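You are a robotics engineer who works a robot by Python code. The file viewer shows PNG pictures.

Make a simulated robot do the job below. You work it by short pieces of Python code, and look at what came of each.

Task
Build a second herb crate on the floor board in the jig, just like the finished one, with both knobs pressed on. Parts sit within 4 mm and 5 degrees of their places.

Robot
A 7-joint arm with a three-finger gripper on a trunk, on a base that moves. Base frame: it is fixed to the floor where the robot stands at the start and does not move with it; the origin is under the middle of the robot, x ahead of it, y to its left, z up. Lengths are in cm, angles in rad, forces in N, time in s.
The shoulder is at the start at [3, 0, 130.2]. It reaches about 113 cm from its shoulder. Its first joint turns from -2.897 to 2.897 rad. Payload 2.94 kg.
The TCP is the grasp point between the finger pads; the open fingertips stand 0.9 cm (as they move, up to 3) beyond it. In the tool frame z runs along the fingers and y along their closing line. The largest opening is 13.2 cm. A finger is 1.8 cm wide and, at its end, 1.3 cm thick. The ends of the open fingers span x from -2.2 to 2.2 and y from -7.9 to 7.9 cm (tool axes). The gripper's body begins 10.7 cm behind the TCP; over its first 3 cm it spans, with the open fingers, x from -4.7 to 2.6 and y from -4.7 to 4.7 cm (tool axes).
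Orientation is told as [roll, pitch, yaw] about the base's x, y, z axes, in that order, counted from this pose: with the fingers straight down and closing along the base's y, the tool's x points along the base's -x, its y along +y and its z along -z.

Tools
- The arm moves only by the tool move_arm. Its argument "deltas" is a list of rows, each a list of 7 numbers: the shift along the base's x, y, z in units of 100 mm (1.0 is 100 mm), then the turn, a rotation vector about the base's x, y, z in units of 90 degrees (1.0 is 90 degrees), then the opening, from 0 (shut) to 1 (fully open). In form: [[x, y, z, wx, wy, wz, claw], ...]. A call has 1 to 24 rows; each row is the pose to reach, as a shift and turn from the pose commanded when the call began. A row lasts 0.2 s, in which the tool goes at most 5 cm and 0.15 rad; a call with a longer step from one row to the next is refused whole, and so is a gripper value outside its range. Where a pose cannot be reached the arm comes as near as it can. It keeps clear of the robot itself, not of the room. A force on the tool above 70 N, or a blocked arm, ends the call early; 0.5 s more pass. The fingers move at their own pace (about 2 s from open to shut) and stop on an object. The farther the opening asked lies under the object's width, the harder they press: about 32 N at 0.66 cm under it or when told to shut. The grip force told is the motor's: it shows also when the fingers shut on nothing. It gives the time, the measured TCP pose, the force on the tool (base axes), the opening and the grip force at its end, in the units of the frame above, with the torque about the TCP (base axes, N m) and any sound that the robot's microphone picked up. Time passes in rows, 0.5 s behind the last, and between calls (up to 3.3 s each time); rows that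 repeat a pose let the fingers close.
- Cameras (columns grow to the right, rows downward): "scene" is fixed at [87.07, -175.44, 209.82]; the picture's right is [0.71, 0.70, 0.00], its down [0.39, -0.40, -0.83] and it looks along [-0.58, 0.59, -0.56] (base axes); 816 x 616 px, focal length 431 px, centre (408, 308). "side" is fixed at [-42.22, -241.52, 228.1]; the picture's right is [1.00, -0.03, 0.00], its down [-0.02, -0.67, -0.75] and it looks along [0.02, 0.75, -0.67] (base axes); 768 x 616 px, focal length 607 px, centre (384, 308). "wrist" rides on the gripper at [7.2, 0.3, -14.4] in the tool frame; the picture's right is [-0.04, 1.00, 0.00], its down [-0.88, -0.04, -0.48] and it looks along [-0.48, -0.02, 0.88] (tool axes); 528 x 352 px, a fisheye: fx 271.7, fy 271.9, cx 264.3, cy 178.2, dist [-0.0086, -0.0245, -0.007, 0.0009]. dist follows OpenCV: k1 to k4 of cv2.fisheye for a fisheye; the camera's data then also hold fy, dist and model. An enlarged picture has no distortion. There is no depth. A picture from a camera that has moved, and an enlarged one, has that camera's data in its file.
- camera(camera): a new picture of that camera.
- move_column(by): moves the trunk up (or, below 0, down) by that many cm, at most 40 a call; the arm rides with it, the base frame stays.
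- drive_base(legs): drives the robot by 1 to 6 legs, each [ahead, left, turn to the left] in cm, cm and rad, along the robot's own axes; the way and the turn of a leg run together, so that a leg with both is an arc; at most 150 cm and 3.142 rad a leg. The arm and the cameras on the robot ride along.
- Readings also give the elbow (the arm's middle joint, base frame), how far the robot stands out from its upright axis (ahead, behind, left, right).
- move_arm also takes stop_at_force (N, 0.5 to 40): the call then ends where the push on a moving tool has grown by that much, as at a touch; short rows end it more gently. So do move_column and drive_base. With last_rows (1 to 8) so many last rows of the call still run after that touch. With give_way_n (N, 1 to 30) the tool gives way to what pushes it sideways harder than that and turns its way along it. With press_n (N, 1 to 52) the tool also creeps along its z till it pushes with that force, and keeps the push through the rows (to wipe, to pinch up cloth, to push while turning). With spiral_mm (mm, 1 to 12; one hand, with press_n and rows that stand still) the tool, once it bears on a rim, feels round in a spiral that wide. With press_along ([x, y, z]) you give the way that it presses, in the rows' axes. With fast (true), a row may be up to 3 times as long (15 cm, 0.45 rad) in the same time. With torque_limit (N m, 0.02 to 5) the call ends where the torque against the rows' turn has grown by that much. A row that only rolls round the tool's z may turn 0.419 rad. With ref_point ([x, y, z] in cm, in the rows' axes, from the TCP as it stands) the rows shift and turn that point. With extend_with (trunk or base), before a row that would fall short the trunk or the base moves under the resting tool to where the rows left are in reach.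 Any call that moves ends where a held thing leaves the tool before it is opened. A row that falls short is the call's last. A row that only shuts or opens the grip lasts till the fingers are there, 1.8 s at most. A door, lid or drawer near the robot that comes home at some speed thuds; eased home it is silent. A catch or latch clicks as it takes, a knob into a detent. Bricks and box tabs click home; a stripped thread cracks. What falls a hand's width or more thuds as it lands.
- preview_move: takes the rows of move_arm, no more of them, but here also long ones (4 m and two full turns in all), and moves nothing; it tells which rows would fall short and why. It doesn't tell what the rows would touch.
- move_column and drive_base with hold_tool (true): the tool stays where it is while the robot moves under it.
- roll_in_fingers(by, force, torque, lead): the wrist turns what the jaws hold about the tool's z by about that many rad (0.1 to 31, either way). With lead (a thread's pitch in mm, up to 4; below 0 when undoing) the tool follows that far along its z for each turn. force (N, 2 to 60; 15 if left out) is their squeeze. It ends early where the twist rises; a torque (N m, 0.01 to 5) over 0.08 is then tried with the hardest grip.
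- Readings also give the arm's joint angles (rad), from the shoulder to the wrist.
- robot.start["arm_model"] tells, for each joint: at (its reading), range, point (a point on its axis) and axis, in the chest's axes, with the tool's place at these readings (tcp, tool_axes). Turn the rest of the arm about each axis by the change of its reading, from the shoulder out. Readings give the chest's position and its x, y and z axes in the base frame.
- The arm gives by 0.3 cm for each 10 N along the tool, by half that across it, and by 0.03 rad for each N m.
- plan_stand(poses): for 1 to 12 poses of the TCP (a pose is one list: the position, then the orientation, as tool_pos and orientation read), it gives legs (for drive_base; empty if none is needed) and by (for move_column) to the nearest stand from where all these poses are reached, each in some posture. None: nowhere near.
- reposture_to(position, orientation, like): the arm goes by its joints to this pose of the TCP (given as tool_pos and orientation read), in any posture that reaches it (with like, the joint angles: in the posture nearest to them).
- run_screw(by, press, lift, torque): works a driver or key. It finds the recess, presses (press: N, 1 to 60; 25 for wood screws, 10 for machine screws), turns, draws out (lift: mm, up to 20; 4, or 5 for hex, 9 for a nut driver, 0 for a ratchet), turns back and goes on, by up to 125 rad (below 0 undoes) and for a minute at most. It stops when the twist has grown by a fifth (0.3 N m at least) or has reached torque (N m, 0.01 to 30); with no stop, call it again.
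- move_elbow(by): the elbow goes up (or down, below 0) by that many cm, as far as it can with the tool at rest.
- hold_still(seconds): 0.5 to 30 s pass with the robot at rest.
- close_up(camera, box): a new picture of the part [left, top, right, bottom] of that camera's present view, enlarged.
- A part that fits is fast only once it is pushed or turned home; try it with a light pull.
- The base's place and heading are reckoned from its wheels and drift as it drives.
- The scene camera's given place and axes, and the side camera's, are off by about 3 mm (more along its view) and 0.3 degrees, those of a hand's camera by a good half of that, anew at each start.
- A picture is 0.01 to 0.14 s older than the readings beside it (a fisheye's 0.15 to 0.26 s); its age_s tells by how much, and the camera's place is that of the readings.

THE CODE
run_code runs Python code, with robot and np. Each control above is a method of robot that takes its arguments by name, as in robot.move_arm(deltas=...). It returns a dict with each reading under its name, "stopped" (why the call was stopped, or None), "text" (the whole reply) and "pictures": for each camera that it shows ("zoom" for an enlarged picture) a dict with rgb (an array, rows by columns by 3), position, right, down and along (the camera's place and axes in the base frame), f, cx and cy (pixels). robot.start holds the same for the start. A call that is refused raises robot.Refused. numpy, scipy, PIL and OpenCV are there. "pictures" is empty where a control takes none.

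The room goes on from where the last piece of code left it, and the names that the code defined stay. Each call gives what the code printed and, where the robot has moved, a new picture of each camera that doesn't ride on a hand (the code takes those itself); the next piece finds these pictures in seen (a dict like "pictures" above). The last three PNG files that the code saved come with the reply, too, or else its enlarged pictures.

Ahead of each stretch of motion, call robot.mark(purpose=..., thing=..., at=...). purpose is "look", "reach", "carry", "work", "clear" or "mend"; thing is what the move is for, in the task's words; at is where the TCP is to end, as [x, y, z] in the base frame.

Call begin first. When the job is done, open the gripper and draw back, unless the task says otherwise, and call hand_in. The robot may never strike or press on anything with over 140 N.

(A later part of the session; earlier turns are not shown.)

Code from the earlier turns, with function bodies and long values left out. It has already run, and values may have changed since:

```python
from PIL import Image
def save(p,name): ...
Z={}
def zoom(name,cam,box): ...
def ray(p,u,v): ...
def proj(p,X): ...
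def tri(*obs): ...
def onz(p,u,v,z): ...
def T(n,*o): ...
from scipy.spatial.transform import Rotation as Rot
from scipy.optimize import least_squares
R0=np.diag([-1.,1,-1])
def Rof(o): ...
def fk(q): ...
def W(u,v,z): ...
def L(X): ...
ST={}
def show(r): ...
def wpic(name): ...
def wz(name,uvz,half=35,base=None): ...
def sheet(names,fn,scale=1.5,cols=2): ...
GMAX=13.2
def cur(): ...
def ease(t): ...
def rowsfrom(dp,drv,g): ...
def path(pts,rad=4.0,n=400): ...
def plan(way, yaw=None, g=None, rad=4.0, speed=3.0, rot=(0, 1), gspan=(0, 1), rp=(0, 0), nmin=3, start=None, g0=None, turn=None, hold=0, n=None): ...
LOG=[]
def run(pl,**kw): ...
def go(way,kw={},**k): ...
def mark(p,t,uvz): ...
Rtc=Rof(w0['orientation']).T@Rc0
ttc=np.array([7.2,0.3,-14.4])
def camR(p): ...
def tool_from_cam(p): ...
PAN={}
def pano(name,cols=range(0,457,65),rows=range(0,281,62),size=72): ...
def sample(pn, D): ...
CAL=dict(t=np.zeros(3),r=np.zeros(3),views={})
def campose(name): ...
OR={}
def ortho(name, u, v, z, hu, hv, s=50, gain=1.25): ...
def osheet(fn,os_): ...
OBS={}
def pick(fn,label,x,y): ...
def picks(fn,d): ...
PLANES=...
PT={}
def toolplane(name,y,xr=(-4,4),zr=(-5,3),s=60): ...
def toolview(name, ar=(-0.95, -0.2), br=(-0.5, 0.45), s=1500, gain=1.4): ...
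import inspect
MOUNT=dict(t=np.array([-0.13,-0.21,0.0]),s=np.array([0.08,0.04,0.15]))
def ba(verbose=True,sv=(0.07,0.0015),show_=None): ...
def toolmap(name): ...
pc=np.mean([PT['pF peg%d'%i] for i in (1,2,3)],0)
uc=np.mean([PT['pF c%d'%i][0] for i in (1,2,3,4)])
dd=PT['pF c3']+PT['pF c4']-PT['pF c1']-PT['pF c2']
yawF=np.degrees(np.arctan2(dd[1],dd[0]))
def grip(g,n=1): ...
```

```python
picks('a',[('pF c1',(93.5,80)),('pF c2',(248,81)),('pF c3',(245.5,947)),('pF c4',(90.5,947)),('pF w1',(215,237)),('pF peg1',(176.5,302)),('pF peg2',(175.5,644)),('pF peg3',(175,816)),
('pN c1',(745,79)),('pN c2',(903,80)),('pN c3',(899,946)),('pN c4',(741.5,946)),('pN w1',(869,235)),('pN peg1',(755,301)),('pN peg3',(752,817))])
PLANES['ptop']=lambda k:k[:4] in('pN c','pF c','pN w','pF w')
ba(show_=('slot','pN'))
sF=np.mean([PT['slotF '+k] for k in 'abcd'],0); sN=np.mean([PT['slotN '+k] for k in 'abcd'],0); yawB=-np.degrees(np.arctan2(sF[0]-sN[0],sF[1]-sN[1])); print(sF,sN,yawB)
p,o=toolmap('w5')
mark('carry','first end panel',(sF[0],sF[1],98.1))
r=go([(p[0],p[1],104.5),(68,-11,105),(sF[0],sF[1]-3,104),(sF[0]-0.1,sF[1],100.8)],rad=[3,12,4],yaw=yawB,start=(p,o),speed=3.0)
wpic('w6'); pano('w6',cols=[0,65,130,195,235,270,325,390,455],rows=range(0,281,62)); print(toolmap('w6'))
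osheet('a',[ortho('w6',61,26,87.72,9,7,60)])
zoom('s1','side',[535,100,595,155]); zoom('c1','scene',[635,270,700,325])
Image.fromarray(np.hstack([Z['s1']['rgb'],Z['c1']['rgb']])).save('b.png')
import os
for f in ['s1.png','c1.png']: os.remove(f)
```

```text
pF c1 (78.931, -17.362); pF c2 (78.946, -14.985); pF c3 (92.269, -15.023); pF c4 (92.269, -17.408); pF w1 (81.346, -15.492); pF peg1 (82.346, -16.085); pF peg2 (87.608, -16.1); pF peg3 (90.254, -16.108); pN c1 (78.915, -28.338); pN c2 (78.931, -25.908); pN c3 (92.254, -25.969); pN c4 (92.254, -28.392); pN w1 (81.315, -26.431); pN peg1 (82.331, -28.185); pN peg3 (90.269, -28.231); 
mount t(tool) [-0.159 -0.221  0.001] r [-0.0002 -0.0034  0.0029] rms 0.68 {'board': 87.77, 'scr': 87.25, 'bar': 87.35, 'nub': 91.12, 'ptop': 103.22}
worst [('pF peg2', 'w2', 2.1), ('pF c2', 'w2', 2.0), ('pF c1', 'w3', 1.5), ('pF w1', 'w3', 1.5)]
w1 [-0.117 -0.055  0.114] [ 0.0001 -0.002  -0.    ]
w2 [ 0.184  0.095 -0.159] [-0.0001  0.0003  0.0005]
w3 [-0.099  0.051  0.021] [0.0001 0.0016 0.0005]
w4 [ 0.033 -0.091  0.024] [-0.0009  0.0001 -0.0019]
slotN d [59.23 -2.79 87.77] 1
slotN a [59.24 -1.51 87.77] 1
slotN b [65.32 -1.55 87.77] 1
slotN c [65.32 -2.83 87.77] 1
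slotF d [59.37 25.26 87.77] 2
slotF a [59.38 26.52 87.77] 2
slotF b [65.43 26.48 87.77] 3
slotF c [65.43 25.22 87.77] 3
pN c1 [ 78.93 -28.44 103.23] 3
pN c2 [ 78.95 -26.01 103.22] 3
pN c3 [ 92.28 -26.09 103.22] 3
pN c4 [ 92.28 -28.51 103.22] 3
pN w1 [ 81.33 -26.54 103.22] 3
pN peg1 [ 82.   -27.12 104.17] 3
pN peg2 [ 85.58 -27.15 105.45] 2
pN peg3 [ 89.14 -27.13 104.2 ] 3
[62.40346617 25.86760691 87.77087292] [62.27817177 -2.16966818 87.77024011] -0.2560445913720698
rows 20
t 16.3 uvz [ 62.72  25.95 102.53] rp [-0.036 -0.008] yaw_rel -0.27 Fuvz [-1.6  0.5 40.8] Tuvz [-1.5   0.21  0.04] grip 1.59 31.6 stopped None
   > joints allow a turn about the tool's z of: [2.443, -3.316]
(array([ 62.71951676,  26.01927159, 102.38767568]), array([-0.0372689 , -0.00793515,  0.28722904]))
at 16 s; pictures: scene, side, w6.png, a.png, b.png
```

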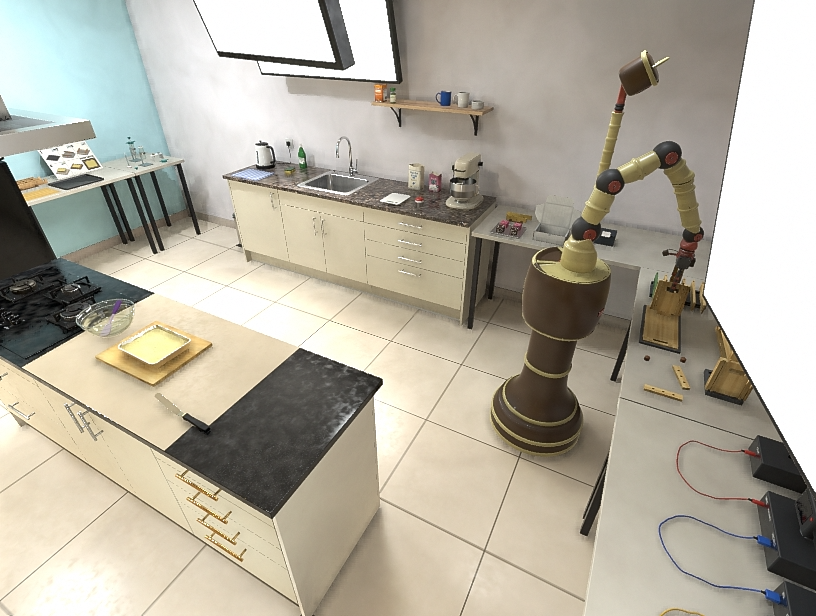

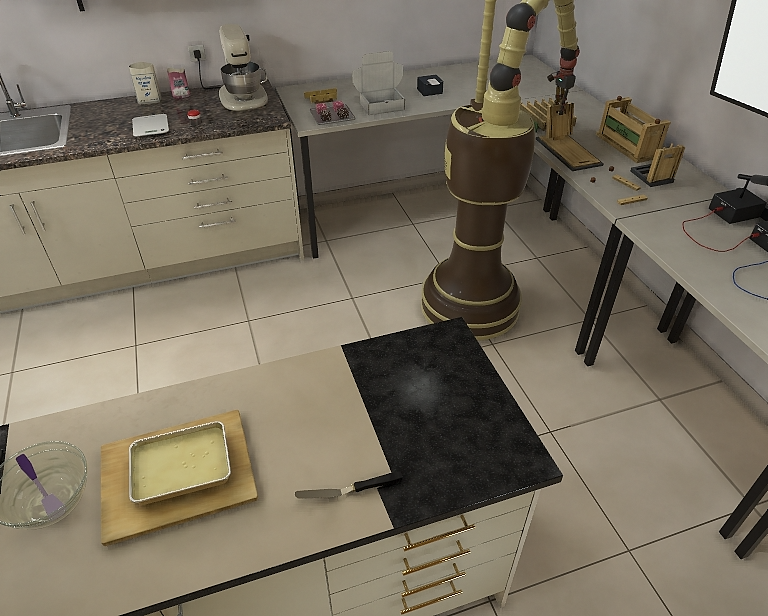

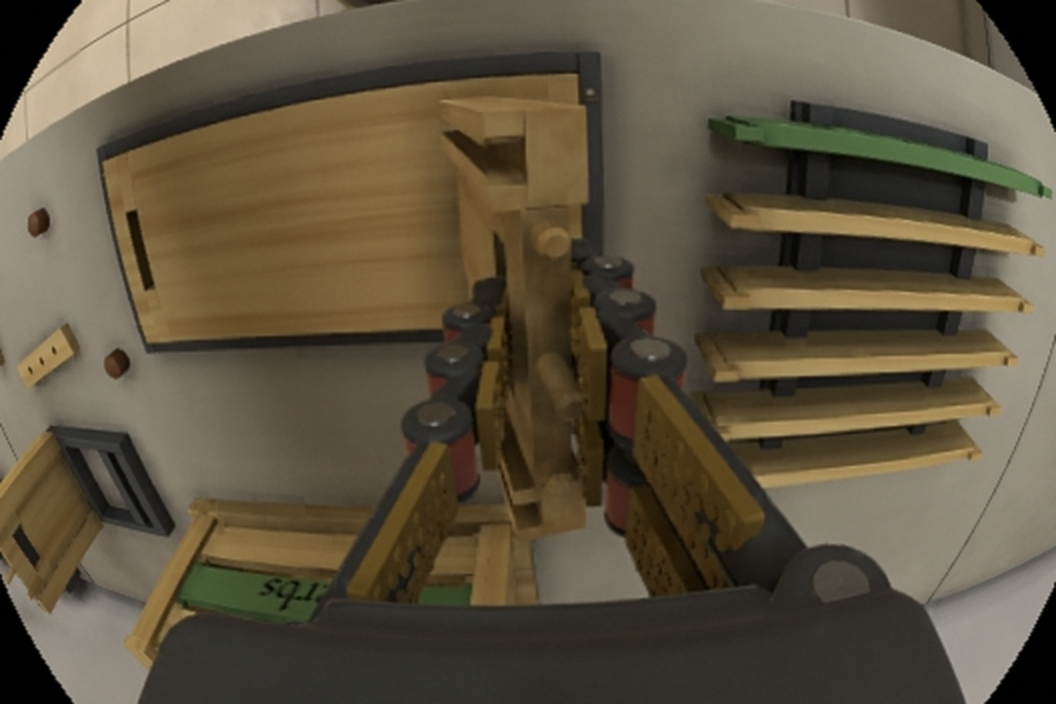

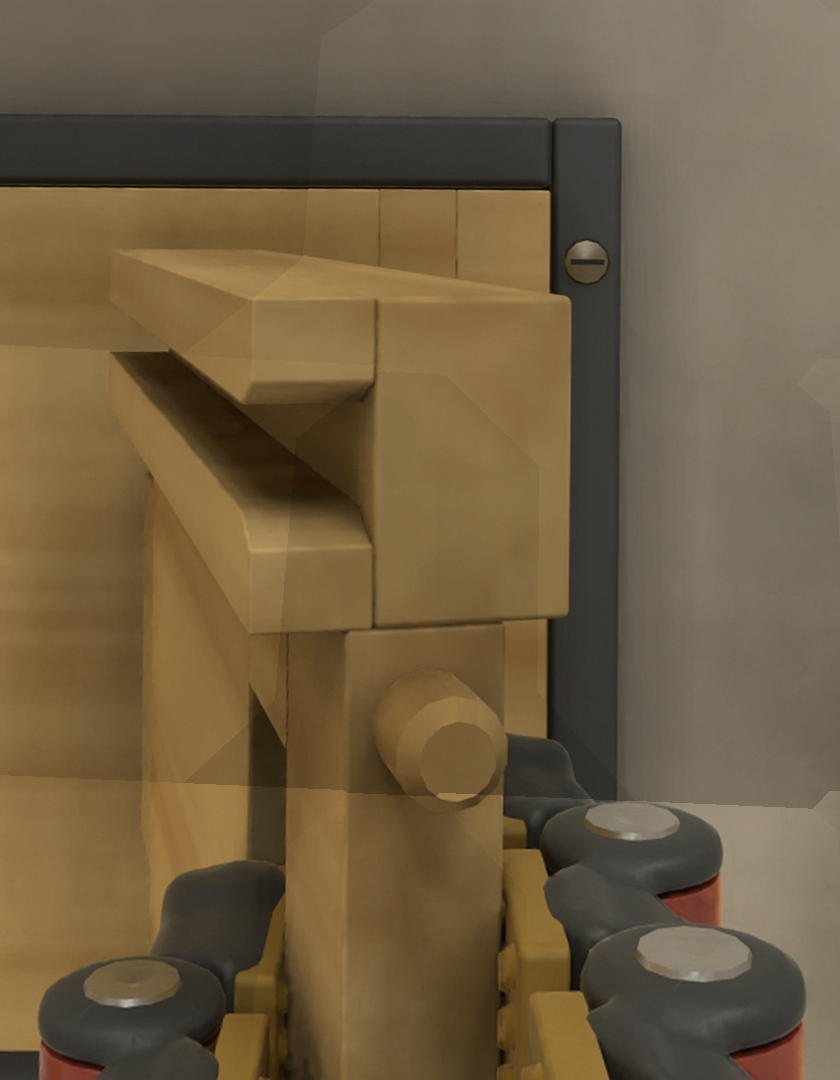

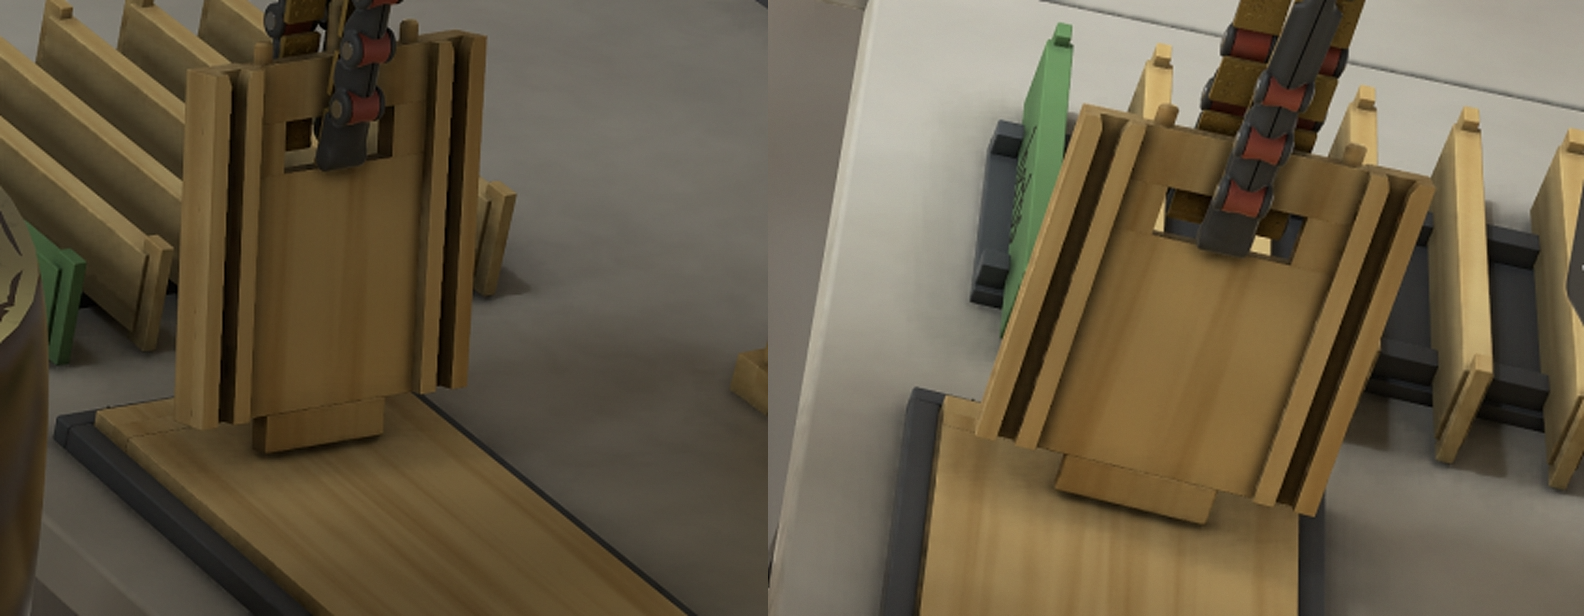

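```python
def rel(dps,g=None,rv=None,**kw):
    g=ST['g'] if g is None else g
    gs=g if np.ndim(g) else [g]*len(dps); ST['g']=gs[-1]
    rv=[np.zeros(3)]*len(dps) if rv is None else [W(*w) for w in rv]
    r=robot.move_arm(deltas=rowsfrom(dps,rv,gs),**kw); LOG.append(r); return show(r)
def fixedz(fn,uvz,half=28):
    ims=[]
    for cam in ('side','scene'):
        c=proj(robot.start['pictures'][cam],W(*uvz))[0]
        z=robot.close_up(camera=cam,box=[int(c[0]-half),int(c[1]-half),int(c[0]+half),int(c[1]+half)])['pictures']['zoom']; Z[cam]=z; ims.append(z['rgb'])
    Image.fromarray(np.clip(np.hstack(ims)*1.2,0,255).astype(np.uint8)).save(fn+'.png')
mark('mend','first end panel',(sF[0],sF[1],103.5))
r=rel([(0,0,z) for z in (0.5,1.1,1.6,2.0,2.4,2.7)])
wpic('w7'); pano('w7',cols=[0,65,130,195,235,270,325,390,455],rows=range(0,281,62)); print(toolmap('w7'))
osheet('a',[ortho('w7',61,26,87.77,9,7,60)])
fixedz('b',(62.3,25.9,96))
```

```text
t 17.9 uvz [ 62.33  25.79 103.43] rp [ 0.002 -0.002] yaw_rel -0.38 Fuvz [ 0.6 -0.6 -0.4] Tuvz [ 0.02  0.06 -0.01] grip 1.13 31.5 stopped None
   > joints allow a turn about the tool's z of: [2.443, -3.316]
(array([ 62.27298526,  26.04245341, 103.35908475]), array([ 0.00248161, -0.00139938,  0.28854283]))
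at 18 s; pictures: scene, side, w7.png, a.png, b.png
```

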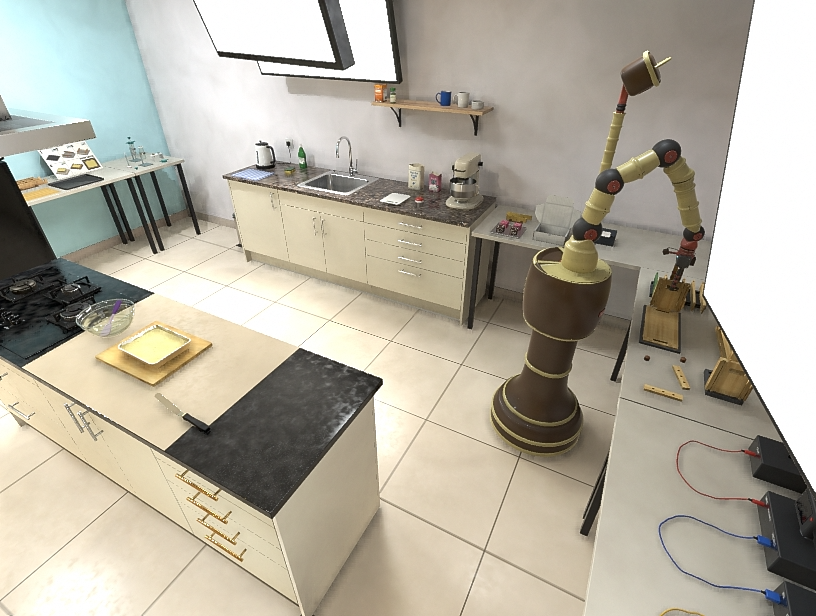

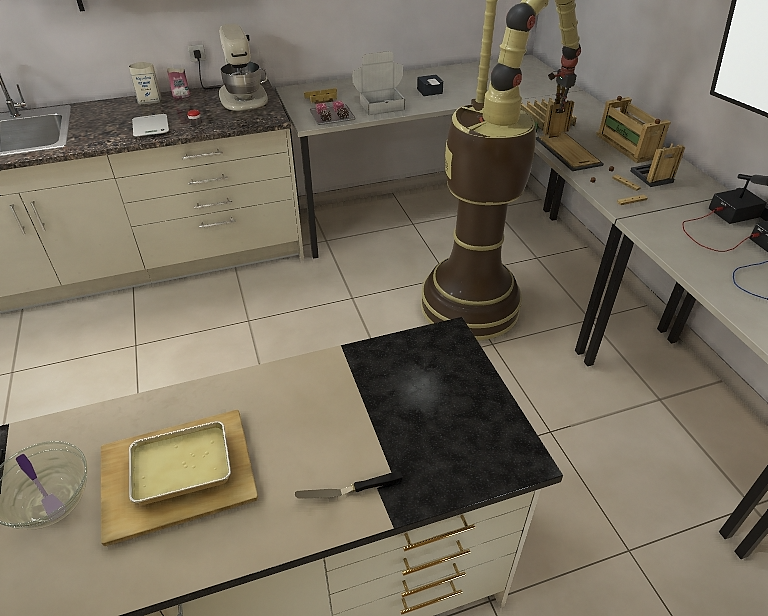

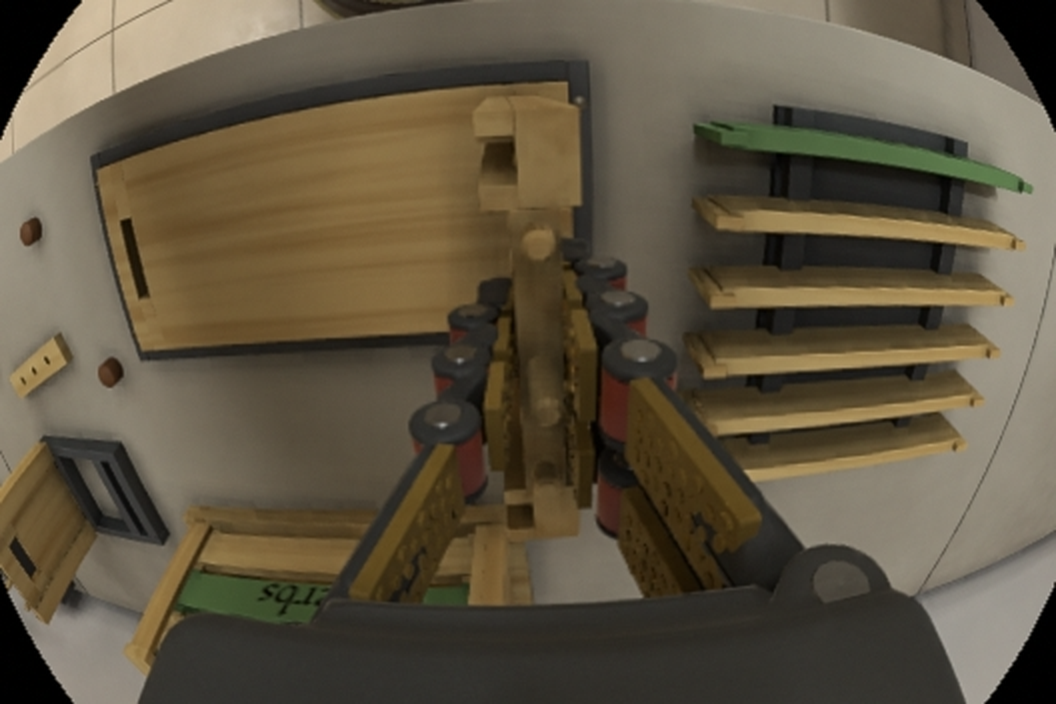

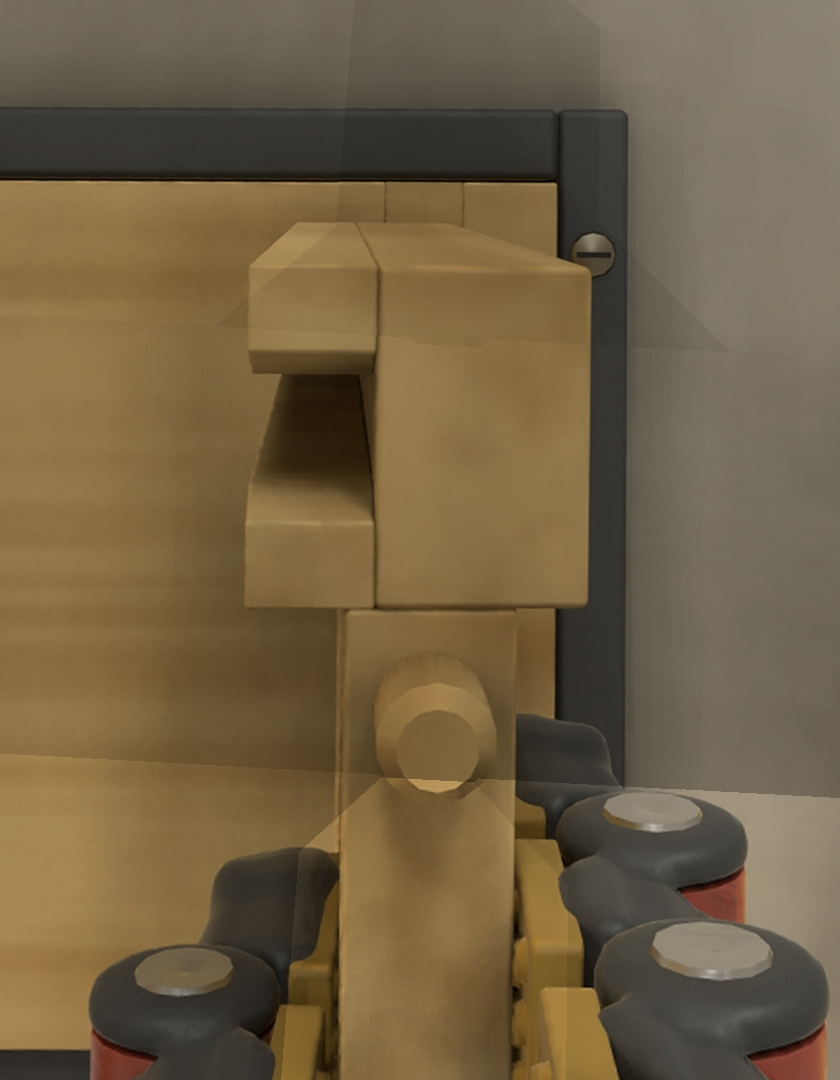

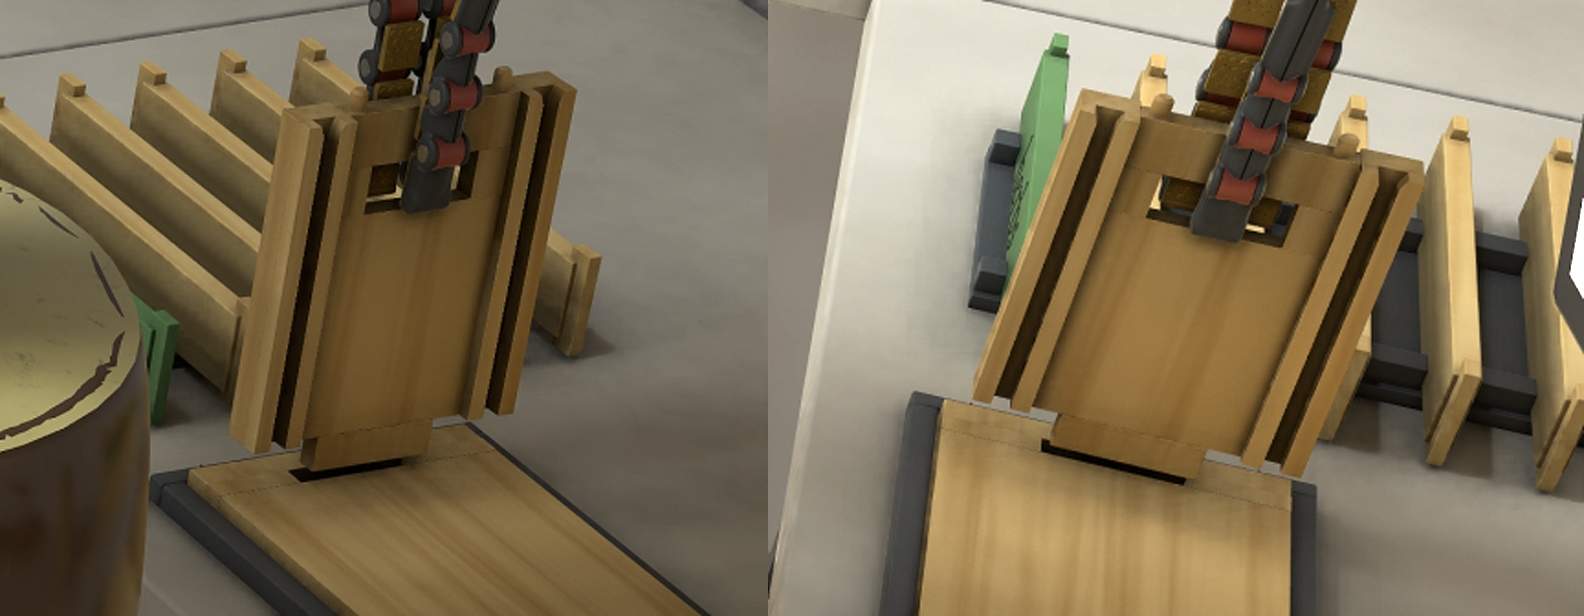

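```python
picks('a',[('board FL',(557,184)),('scrF1',(593.5,255))])
def rayp(fn,x,y):
    o=[o for o in OR[fn] if o['x0']<=x][-1]
    d=(W(o['u0']+y/o['s'],o['v0']+(x-o['x0'])/o['s'],o['z'])-o['c'])@o['R']; return o['name'],d/np.linalg.norm(d)
HP=15.05
ob7=[((-6.67,-1.28,-HP),rayp('a',297,223)),((-6.67,-0.38,-HP),rayp('a',356,223)),((-6.67,1.1,-HP),rayp('a',449,224)),((-6.67,-1.28,0),rayp('a',250,266)),((-6.67,1.1,0),rayp('a',591.5,269)),((-4.3,-1.28,0),rayp('a',245,607)),((-4.3,1.1,0),rayp('a',588,608))]
osheet('a',[ortho('w7',62.3,26,105.4,8,2.5,65),ortho('w7',62.3,-2,87.77,8,4,65)])
osheet('b',[ortho('w7',69,37.5,91.1,13,3,40),ortho('w7',69,61.5,91.1,13,3,40),ortho('w7',85.5,-21.5,88.2,10,10,40)])
```

```text
board FL (55.067, 28.283); scrF1 (56.25, 28.892);
at 18 s; pictures: a.png, b.png
```

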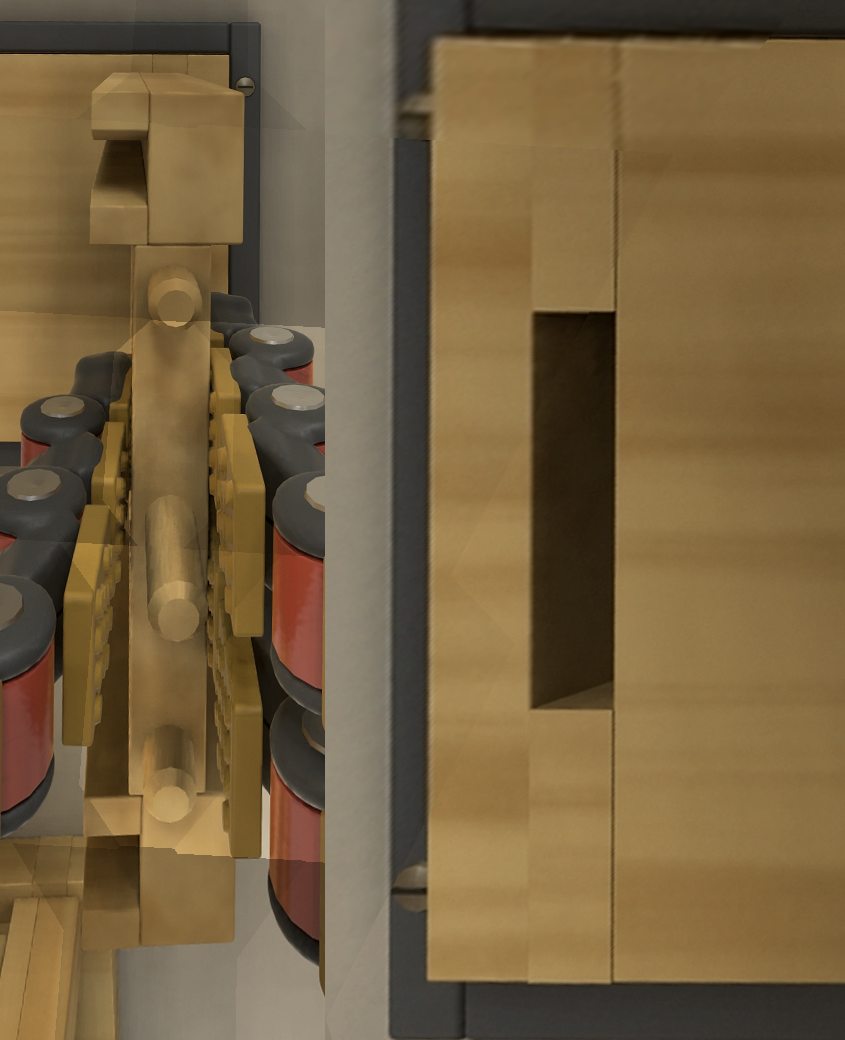

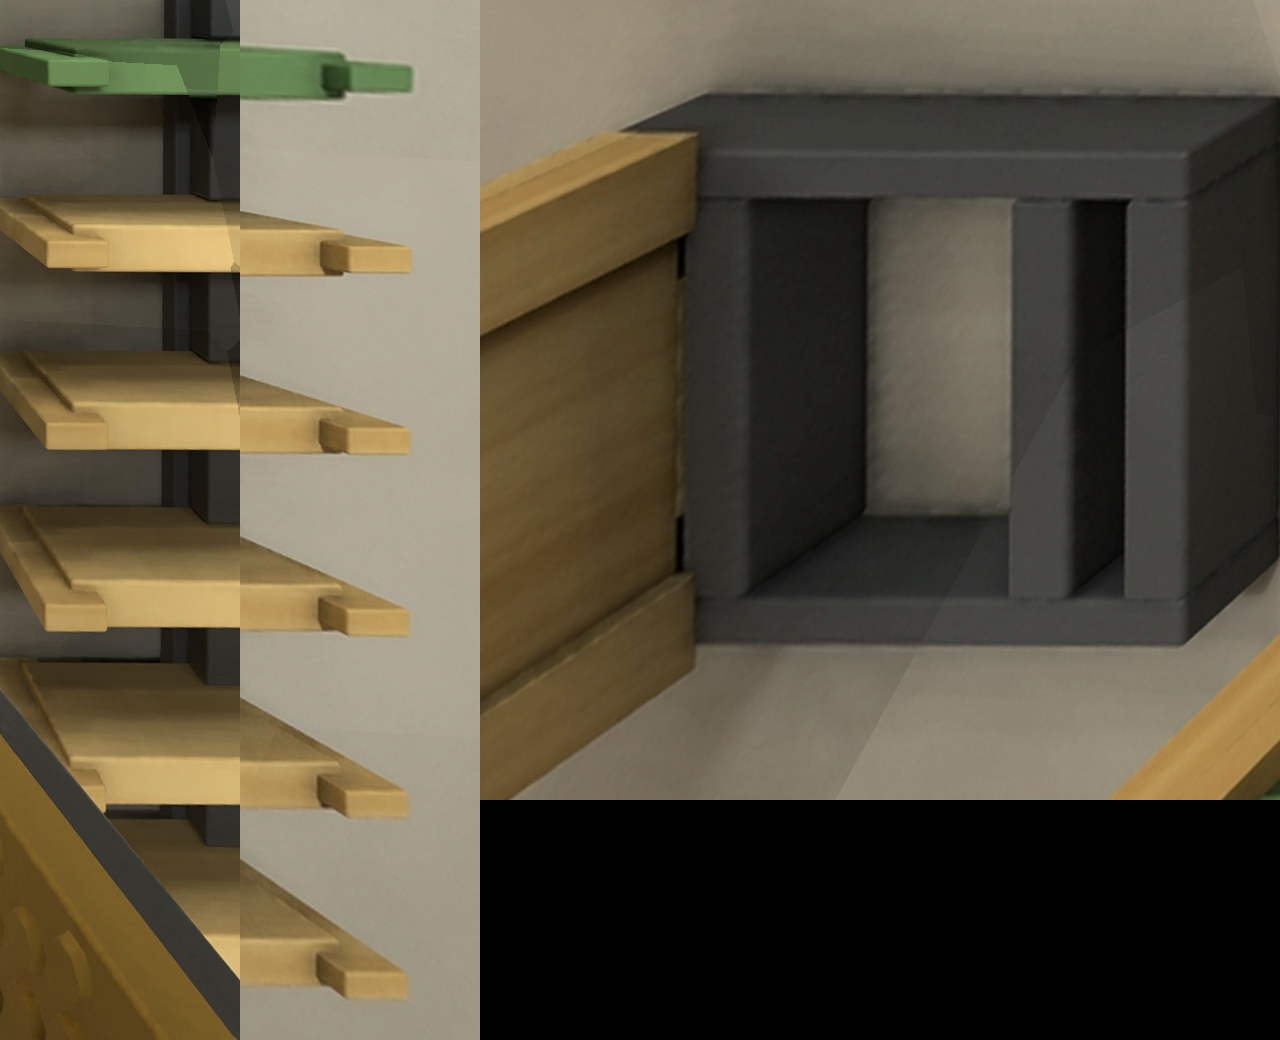

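```python
picks('a',[('slotN d',(533,311.5)),('slotN a',(615,312)),('slotN b',(613,710)),('slotN c',(531,709)),('board NL',(431,40)),('board NR',(427,981))])
d=[]
for i,(pn_,pf_) in enumerate(zip([(78,73),(77.5,254),(77,435),(76,617),None,None],[(380,78),(379,259),(378.5,440),(378,621),(377.5,803),(376.5,984)])):
    if pn_: d.append(('nubN%d'%i,pn_))
    d.append(('nubF%d'%i,pf_))
picks('b',d)
ob7+=[((6.67,-1.28,0),rayp('a',81,950)),((6.67,1.1,0),rayp('a',234,942)),((4.3,-1.28,0),rayp('a',84,798)),((6.67,-0.38,0),rayp('a',139,947))]
ba(show_=('slot','nub','board'))
def pnp(obs,x0):
    def res(x):
        R=Rot.from_rotvec(x[3:]); e=[]
        for m,(v,d) in obs:
            c,Rc=campose(v); X=W(*(x[:3]+R.apply(m))); q=(X-c)@Rc; e.append((q/np.linalg.norm(q)-d)/0.0005)
        return np.ravel(e)
    s=least_squares(res,np.array(x0,float)); print('pnp res',np.linalg.norm(s.fun.reshape(-1,3),axis=1).round(1)); return s.x[:3],Rot.from_rotvec(s.x[3:])
pp,pR=pnp(ob7,[62.3,26,105.4,0,0,0]); print(pp,np.degrees(pR.as_rotvec()),'tenon tip',pp+pR.apply([0,0,-HP-1.5]),'shoulder',pp+pR.apply([0,0,-HP]))
sF=np.mean([PT['slotF '+k] for k in 'abcd'],0); sN=np.mean([PT['slotN '+k] for k in 'abcd'],0); yawB=-np.degrees(np.arctan2(sF[0]-sN[0],sF[1]-sN[1])); print(sF,sN,yawB, toolmap('w7'))
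s,c=Z['side'],Z['scene']
for n,a,b in [('ten L',(313,471),(1051-768,443)),('ten R',(428,453),(1198-768,480)),('sh L',(318,437),(1061-768,412)),('slot d',(300,482),(1041-768,452)),('top c1',(296,123),(1089-768,107)),('post bot',(246,453),(975-768,399))]:
    X,e=tri((s,*a),(c,*b)); print(n,L(X).round(2),e)
```

```text
slotN d (59.092, -2.8); slotN a (59.1, -1.538); slotN b (65.223, -1.569); slotN c (65.208, -2.831); board NL (54.915, -4.369); board NR (69.392, -4.431); 
nubN0 (57.825, 36.45); nubF0 (57.95, 62.0); nubN1 (62.35, 36.438); nubF1 (62.475, 61.975); nubN2 (66.875, 36.425); nubF2 (67.0, 61.962); nubN3 (71.425, 36.4); nubF3 (71.525, 61.95); nubF4 (76.075, 61.938); nubF5 (80.6, 61.913); 
mount t(tool) [-0.159 -0.225  0.002] r [ 0.0005 -0.003   0.0029] rms 0.67 {'board': 87.83, 'scr': 87.31, 'bar': 87.33, 'nub': 91.19, 'ptop': 103.21}
worst [('pF peg2', 'w2', 2.1), ('pF c2', 'w2', 2.0), ('nubN0', 'w1', 1.6), ('pF w1', 'w3', 1.5)]
w1 [-0.163 -0.046  0.16 ] [ 0.0002 -0.0025  0.0002]
w2 [ 0.137  0.15  -0.11 ] [-0.0001  0.0002  0.0004]
w3 [-0.107  0.059  0.05 ] [0.0009 0.0021 0.0008]
w4 [ 0.014 -0.073  0.032] [-0.0009  0.     -0.0017]
w7 [ 0.118 -0.09  -0.133] [-0.0007  0.0003 -0.0006]
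board NL [54.99 -4.26 87.84] 2
board NR [69.37 -4.33 87.83] 2
slotN d [59.15 -2.71 87.83] 2
slotN a [59.16 -1.45 87.83] 2
slotN b [65.24 -1.48 87.83] 2
slotN c [65.23 -2.75 87.83] 2
slotF d [59.29 25.31 87.84] 2
slotF a [59.31 26.57 87.83] 2
slotF b [65.36 26.54 87.83] 3
slotF c [65.35 25.28 87.83] 3
board FL [55.16 28.17 87.83] 3
board FR [69.53 28.07 87.83] 3
nubN0 [57.91 36.28 91.19] 3
nubF0 [58.04 61.6  91.19] 3
nubN1 [62.39 36.26 91.19] 3
nubF1 [62.52 61.56 91.19] 3
nubN2 [66.87 36.24 91.19] 3
nubF2 [67.   61.54 91.19] 2
nubN3 [71.37 36.21 91.19] 3
nubF3 [71.49 61.52 91.19] 2
nubN4 [75.85 36.18 91.19] 2
nubF4 [75.98 61.47 91.19] 3
nubN5 [80.35 36.16 91.19] 2
nubF5 [80.46 61.43 91.19] 3
pnp res [1.4 1.4 2.6 0.6 0.2 1.1 0.7 0.9 0.9 1.3 0.7]
[ 62.50998343  26.0137614  105.0797444 ] [-3.04078781  0.21752661 -0.73945234] tenon tip [62.44151537 25.13626789 88.55316529] shoulder [62.44772094 25.21579902 90.05104255]
[62.32795537 25.92514187 87.83457527] [62.19750062 -2.09812905 87.83410989] -0.2667230481311579 (array([ 62.3913139 ,  25.95281605, 103.22608159]), array([ 0.00174065, -0.0011435 ,  0.28793962]))
ten L [59.41 25.2  88.59] [0.3, 0.3]
ten R [65.49 25.28 88.46] [0.34, 0.34]
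sh L [59.35 25.23 90.25] [0.3, 0.3]
slot d [59.24 25.75 87.77] [0.35, 0.35]
top c1 [ 56.26  27.   104.66] [0.38, 0.38]
post bot [55.91 25.55 89.79] [0.36, 0.36]
at 18 s; pictures: none, as the robot has not moved
```

```python
def align(view,pp,pR,feat,target,yaw,n=4,**kw):
    tp,_=toolmap(view); tip=pp+pR.apply(feat); dR=Rot.from_euler('z',np.radians(yaw))*pR.inv()
    d=np.array(target)+dR.apply(tp-tip)-tp; print('delta',d.round(2),np.degrees(dR.as_rotvec()).round(2))
    f=ease(np.arange(1,n+1)/n); return rel([d*k for k in f],rv=[dR.as_rotvec()*k for k in f],**kw)
mark('carry','first end panel',(sF[0],sF[1],101.0))
r=align('w7',pp,pR,[0,0,-HP-1.5],(sF[0],sF[1],88.2),yawB)
pano('w8',cols=[0,65,195,235,270],rows=range(0,281,62)); print(toolmap('w8'))
osheet('a',[ortho('w8',57,26,87.83,3.5,4,90),ortho('w8',62.3,26,104.75,8,2.5,65),ortho('w8',62.3,-2,87.83,8,3,65)])
fixedz('b',(62.3,25.9,89),16)
```

```text
delta [-0.17  0.01 -0.33] [ 3.04 -0.22  0.47]
t 18.8 uvz [ 62.1   25.99 103.09] rp [ 0.055 -0.002] yaw_rel 0.13 Fuvz [-0.2 -0.2 -1.1] Tuvz [0.02 0.   0.01] grip 1.13 32.0 stopped None
   > joints allow a turn about the tool's z of: [2.618, -3.316]
(array([ 62.03998256,  25.94247162, 103.04977039]), array([ 0.05032381, -0.00234207,  0.29617208]))
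at 19 s; pictures: scene, side, a.png, b.png
```

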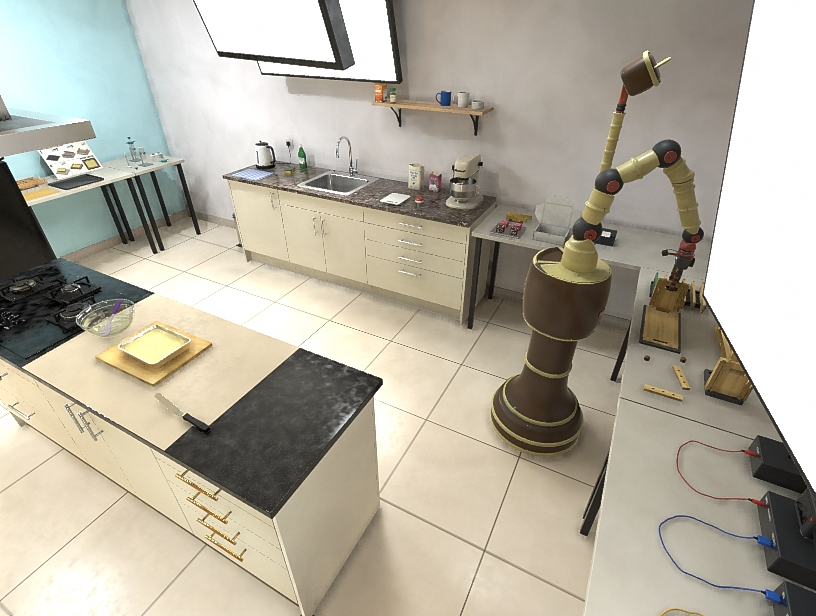

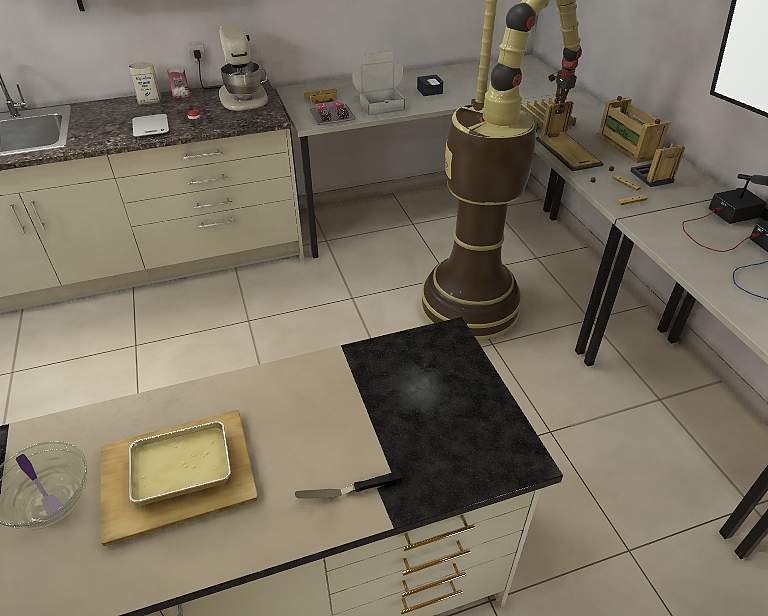

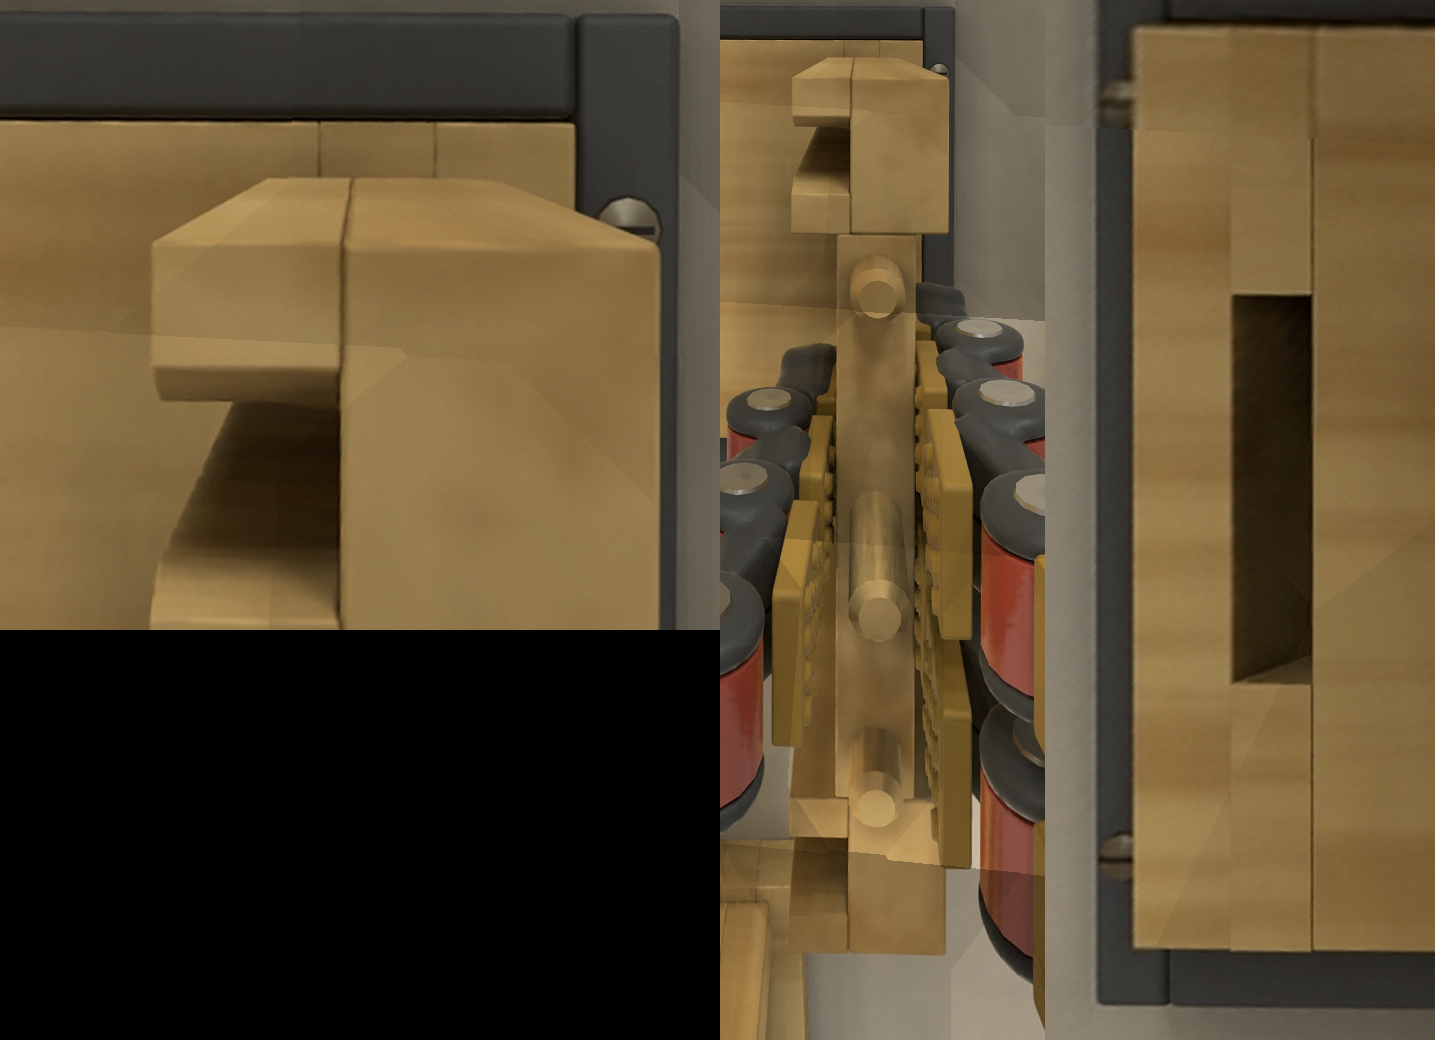

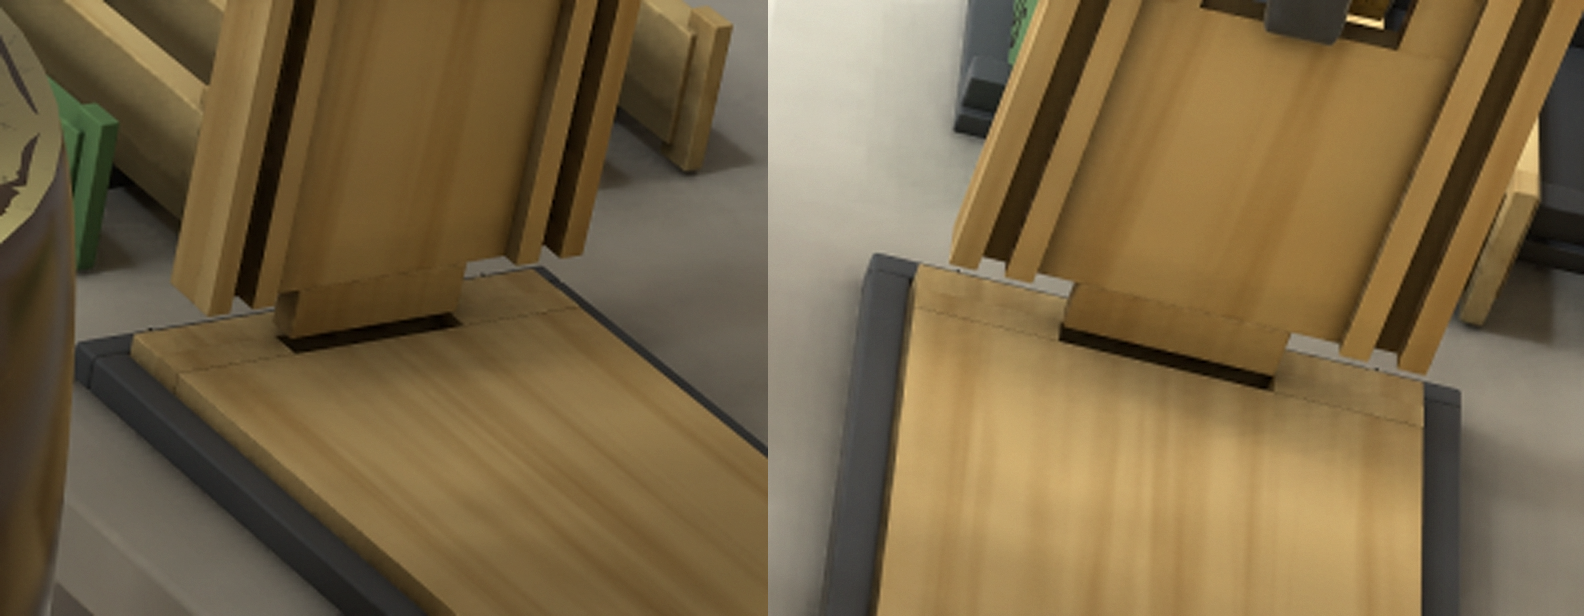

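```python
mark('carry','first end panel',(sF[0],sF[1],101.0))
r=rel([(-0.05,-0.06,-z) for z in (0.15,0.4,0.7,1.0,1.4,1.8,2.1,2.4)],stop_at_force=10)
fixedz('b',(62.3,25.9,92),22)
```

```text
t 20.0 uvz [ 62.15  25.85 102.78] rp [ 0.049 -0.004] yaw_rel 0.07 Fuvz [-0.1  0.6 -1. ] Tuvz [-0.02 -0.04 -0.01] grip 1.13 31.7 stopped stopped in row 4: the force on the tool changed by as much as was asked; the commanded pose now lies on the row's line, as far along as the tool got
   > joints allow a turn about the tool's z of: [2.618, -3.316]
   > stopped in row 4: the force on the tool changed by as much as was asked; the commanded pose now lies on the row's line, as far along as the tool got
at 20 s; pictures: scene, side, b.png
```

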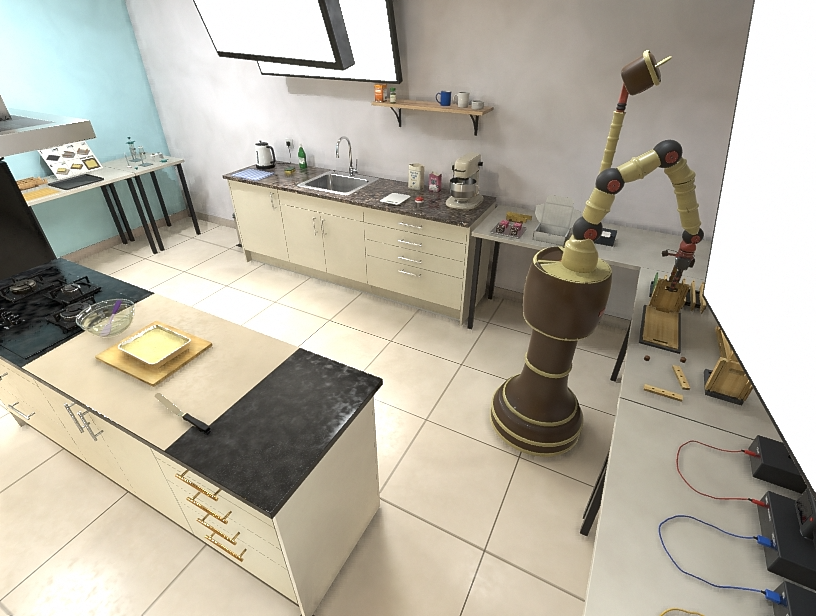

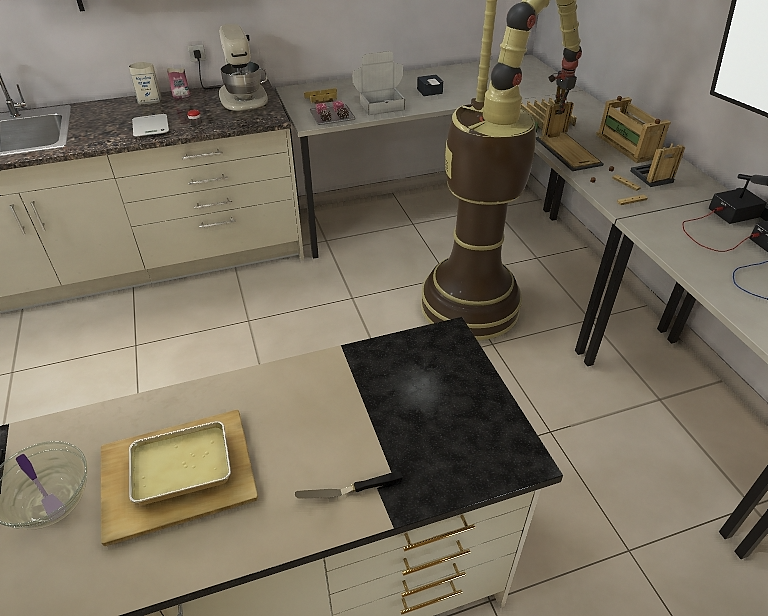

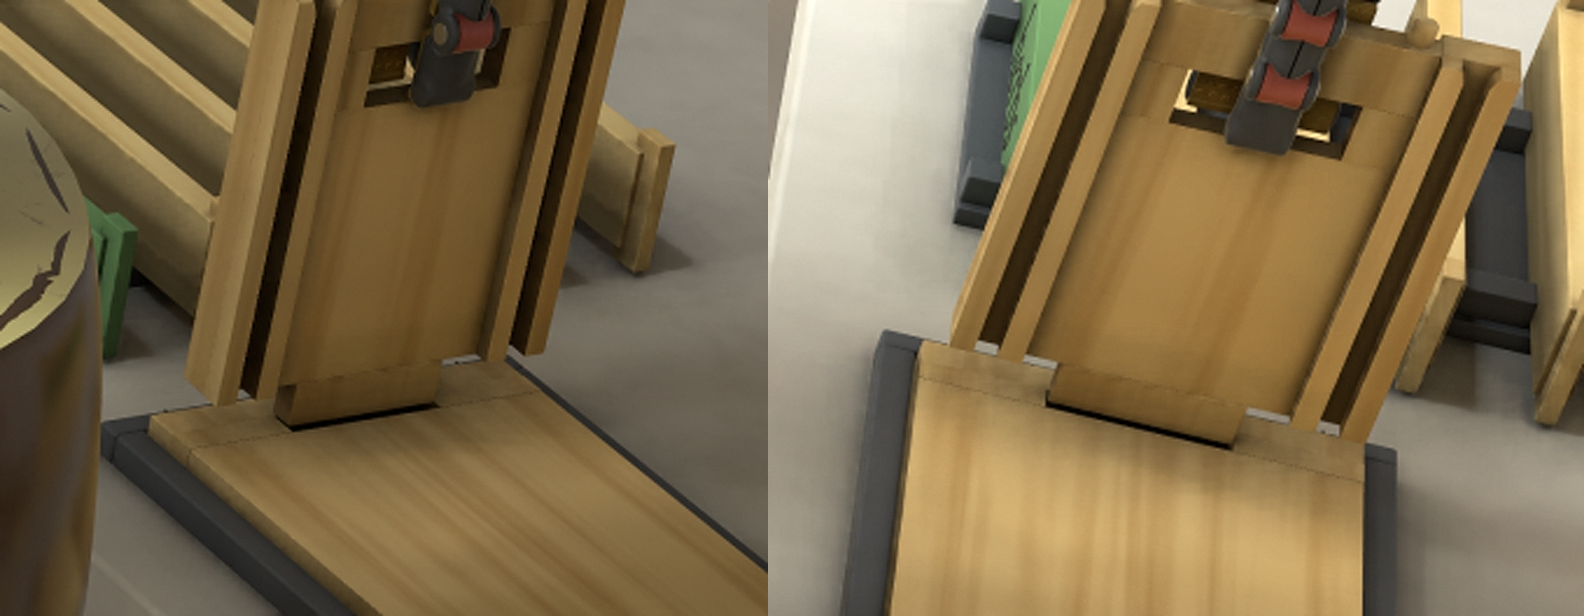

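```python
pano('w9',cols=[0,65,195,235,270],rows=range(0,281,62)); print(toolmap('w9'),L(campose('w9')[0]),L(campose('w8')[0]))
osheet('a',[ortho('w9',56.5,26,87.83,2.5,3,150),ortho('w9',62.3,26,104.45,8,2.5,65)])
fixedz('b',(62.3,25.9,88.3),9)
```

```text
(array([ 62.17667512,  25.87123893, 102.6934128 ]), array([ 0.05042123, -0.00422016,  0.29802524])) [ 55.0750397   25.21086846 117.04704675] [ 54.96489347  25.29641758 117.41678215]
at 20 s; pictures: a.png, b.png
```

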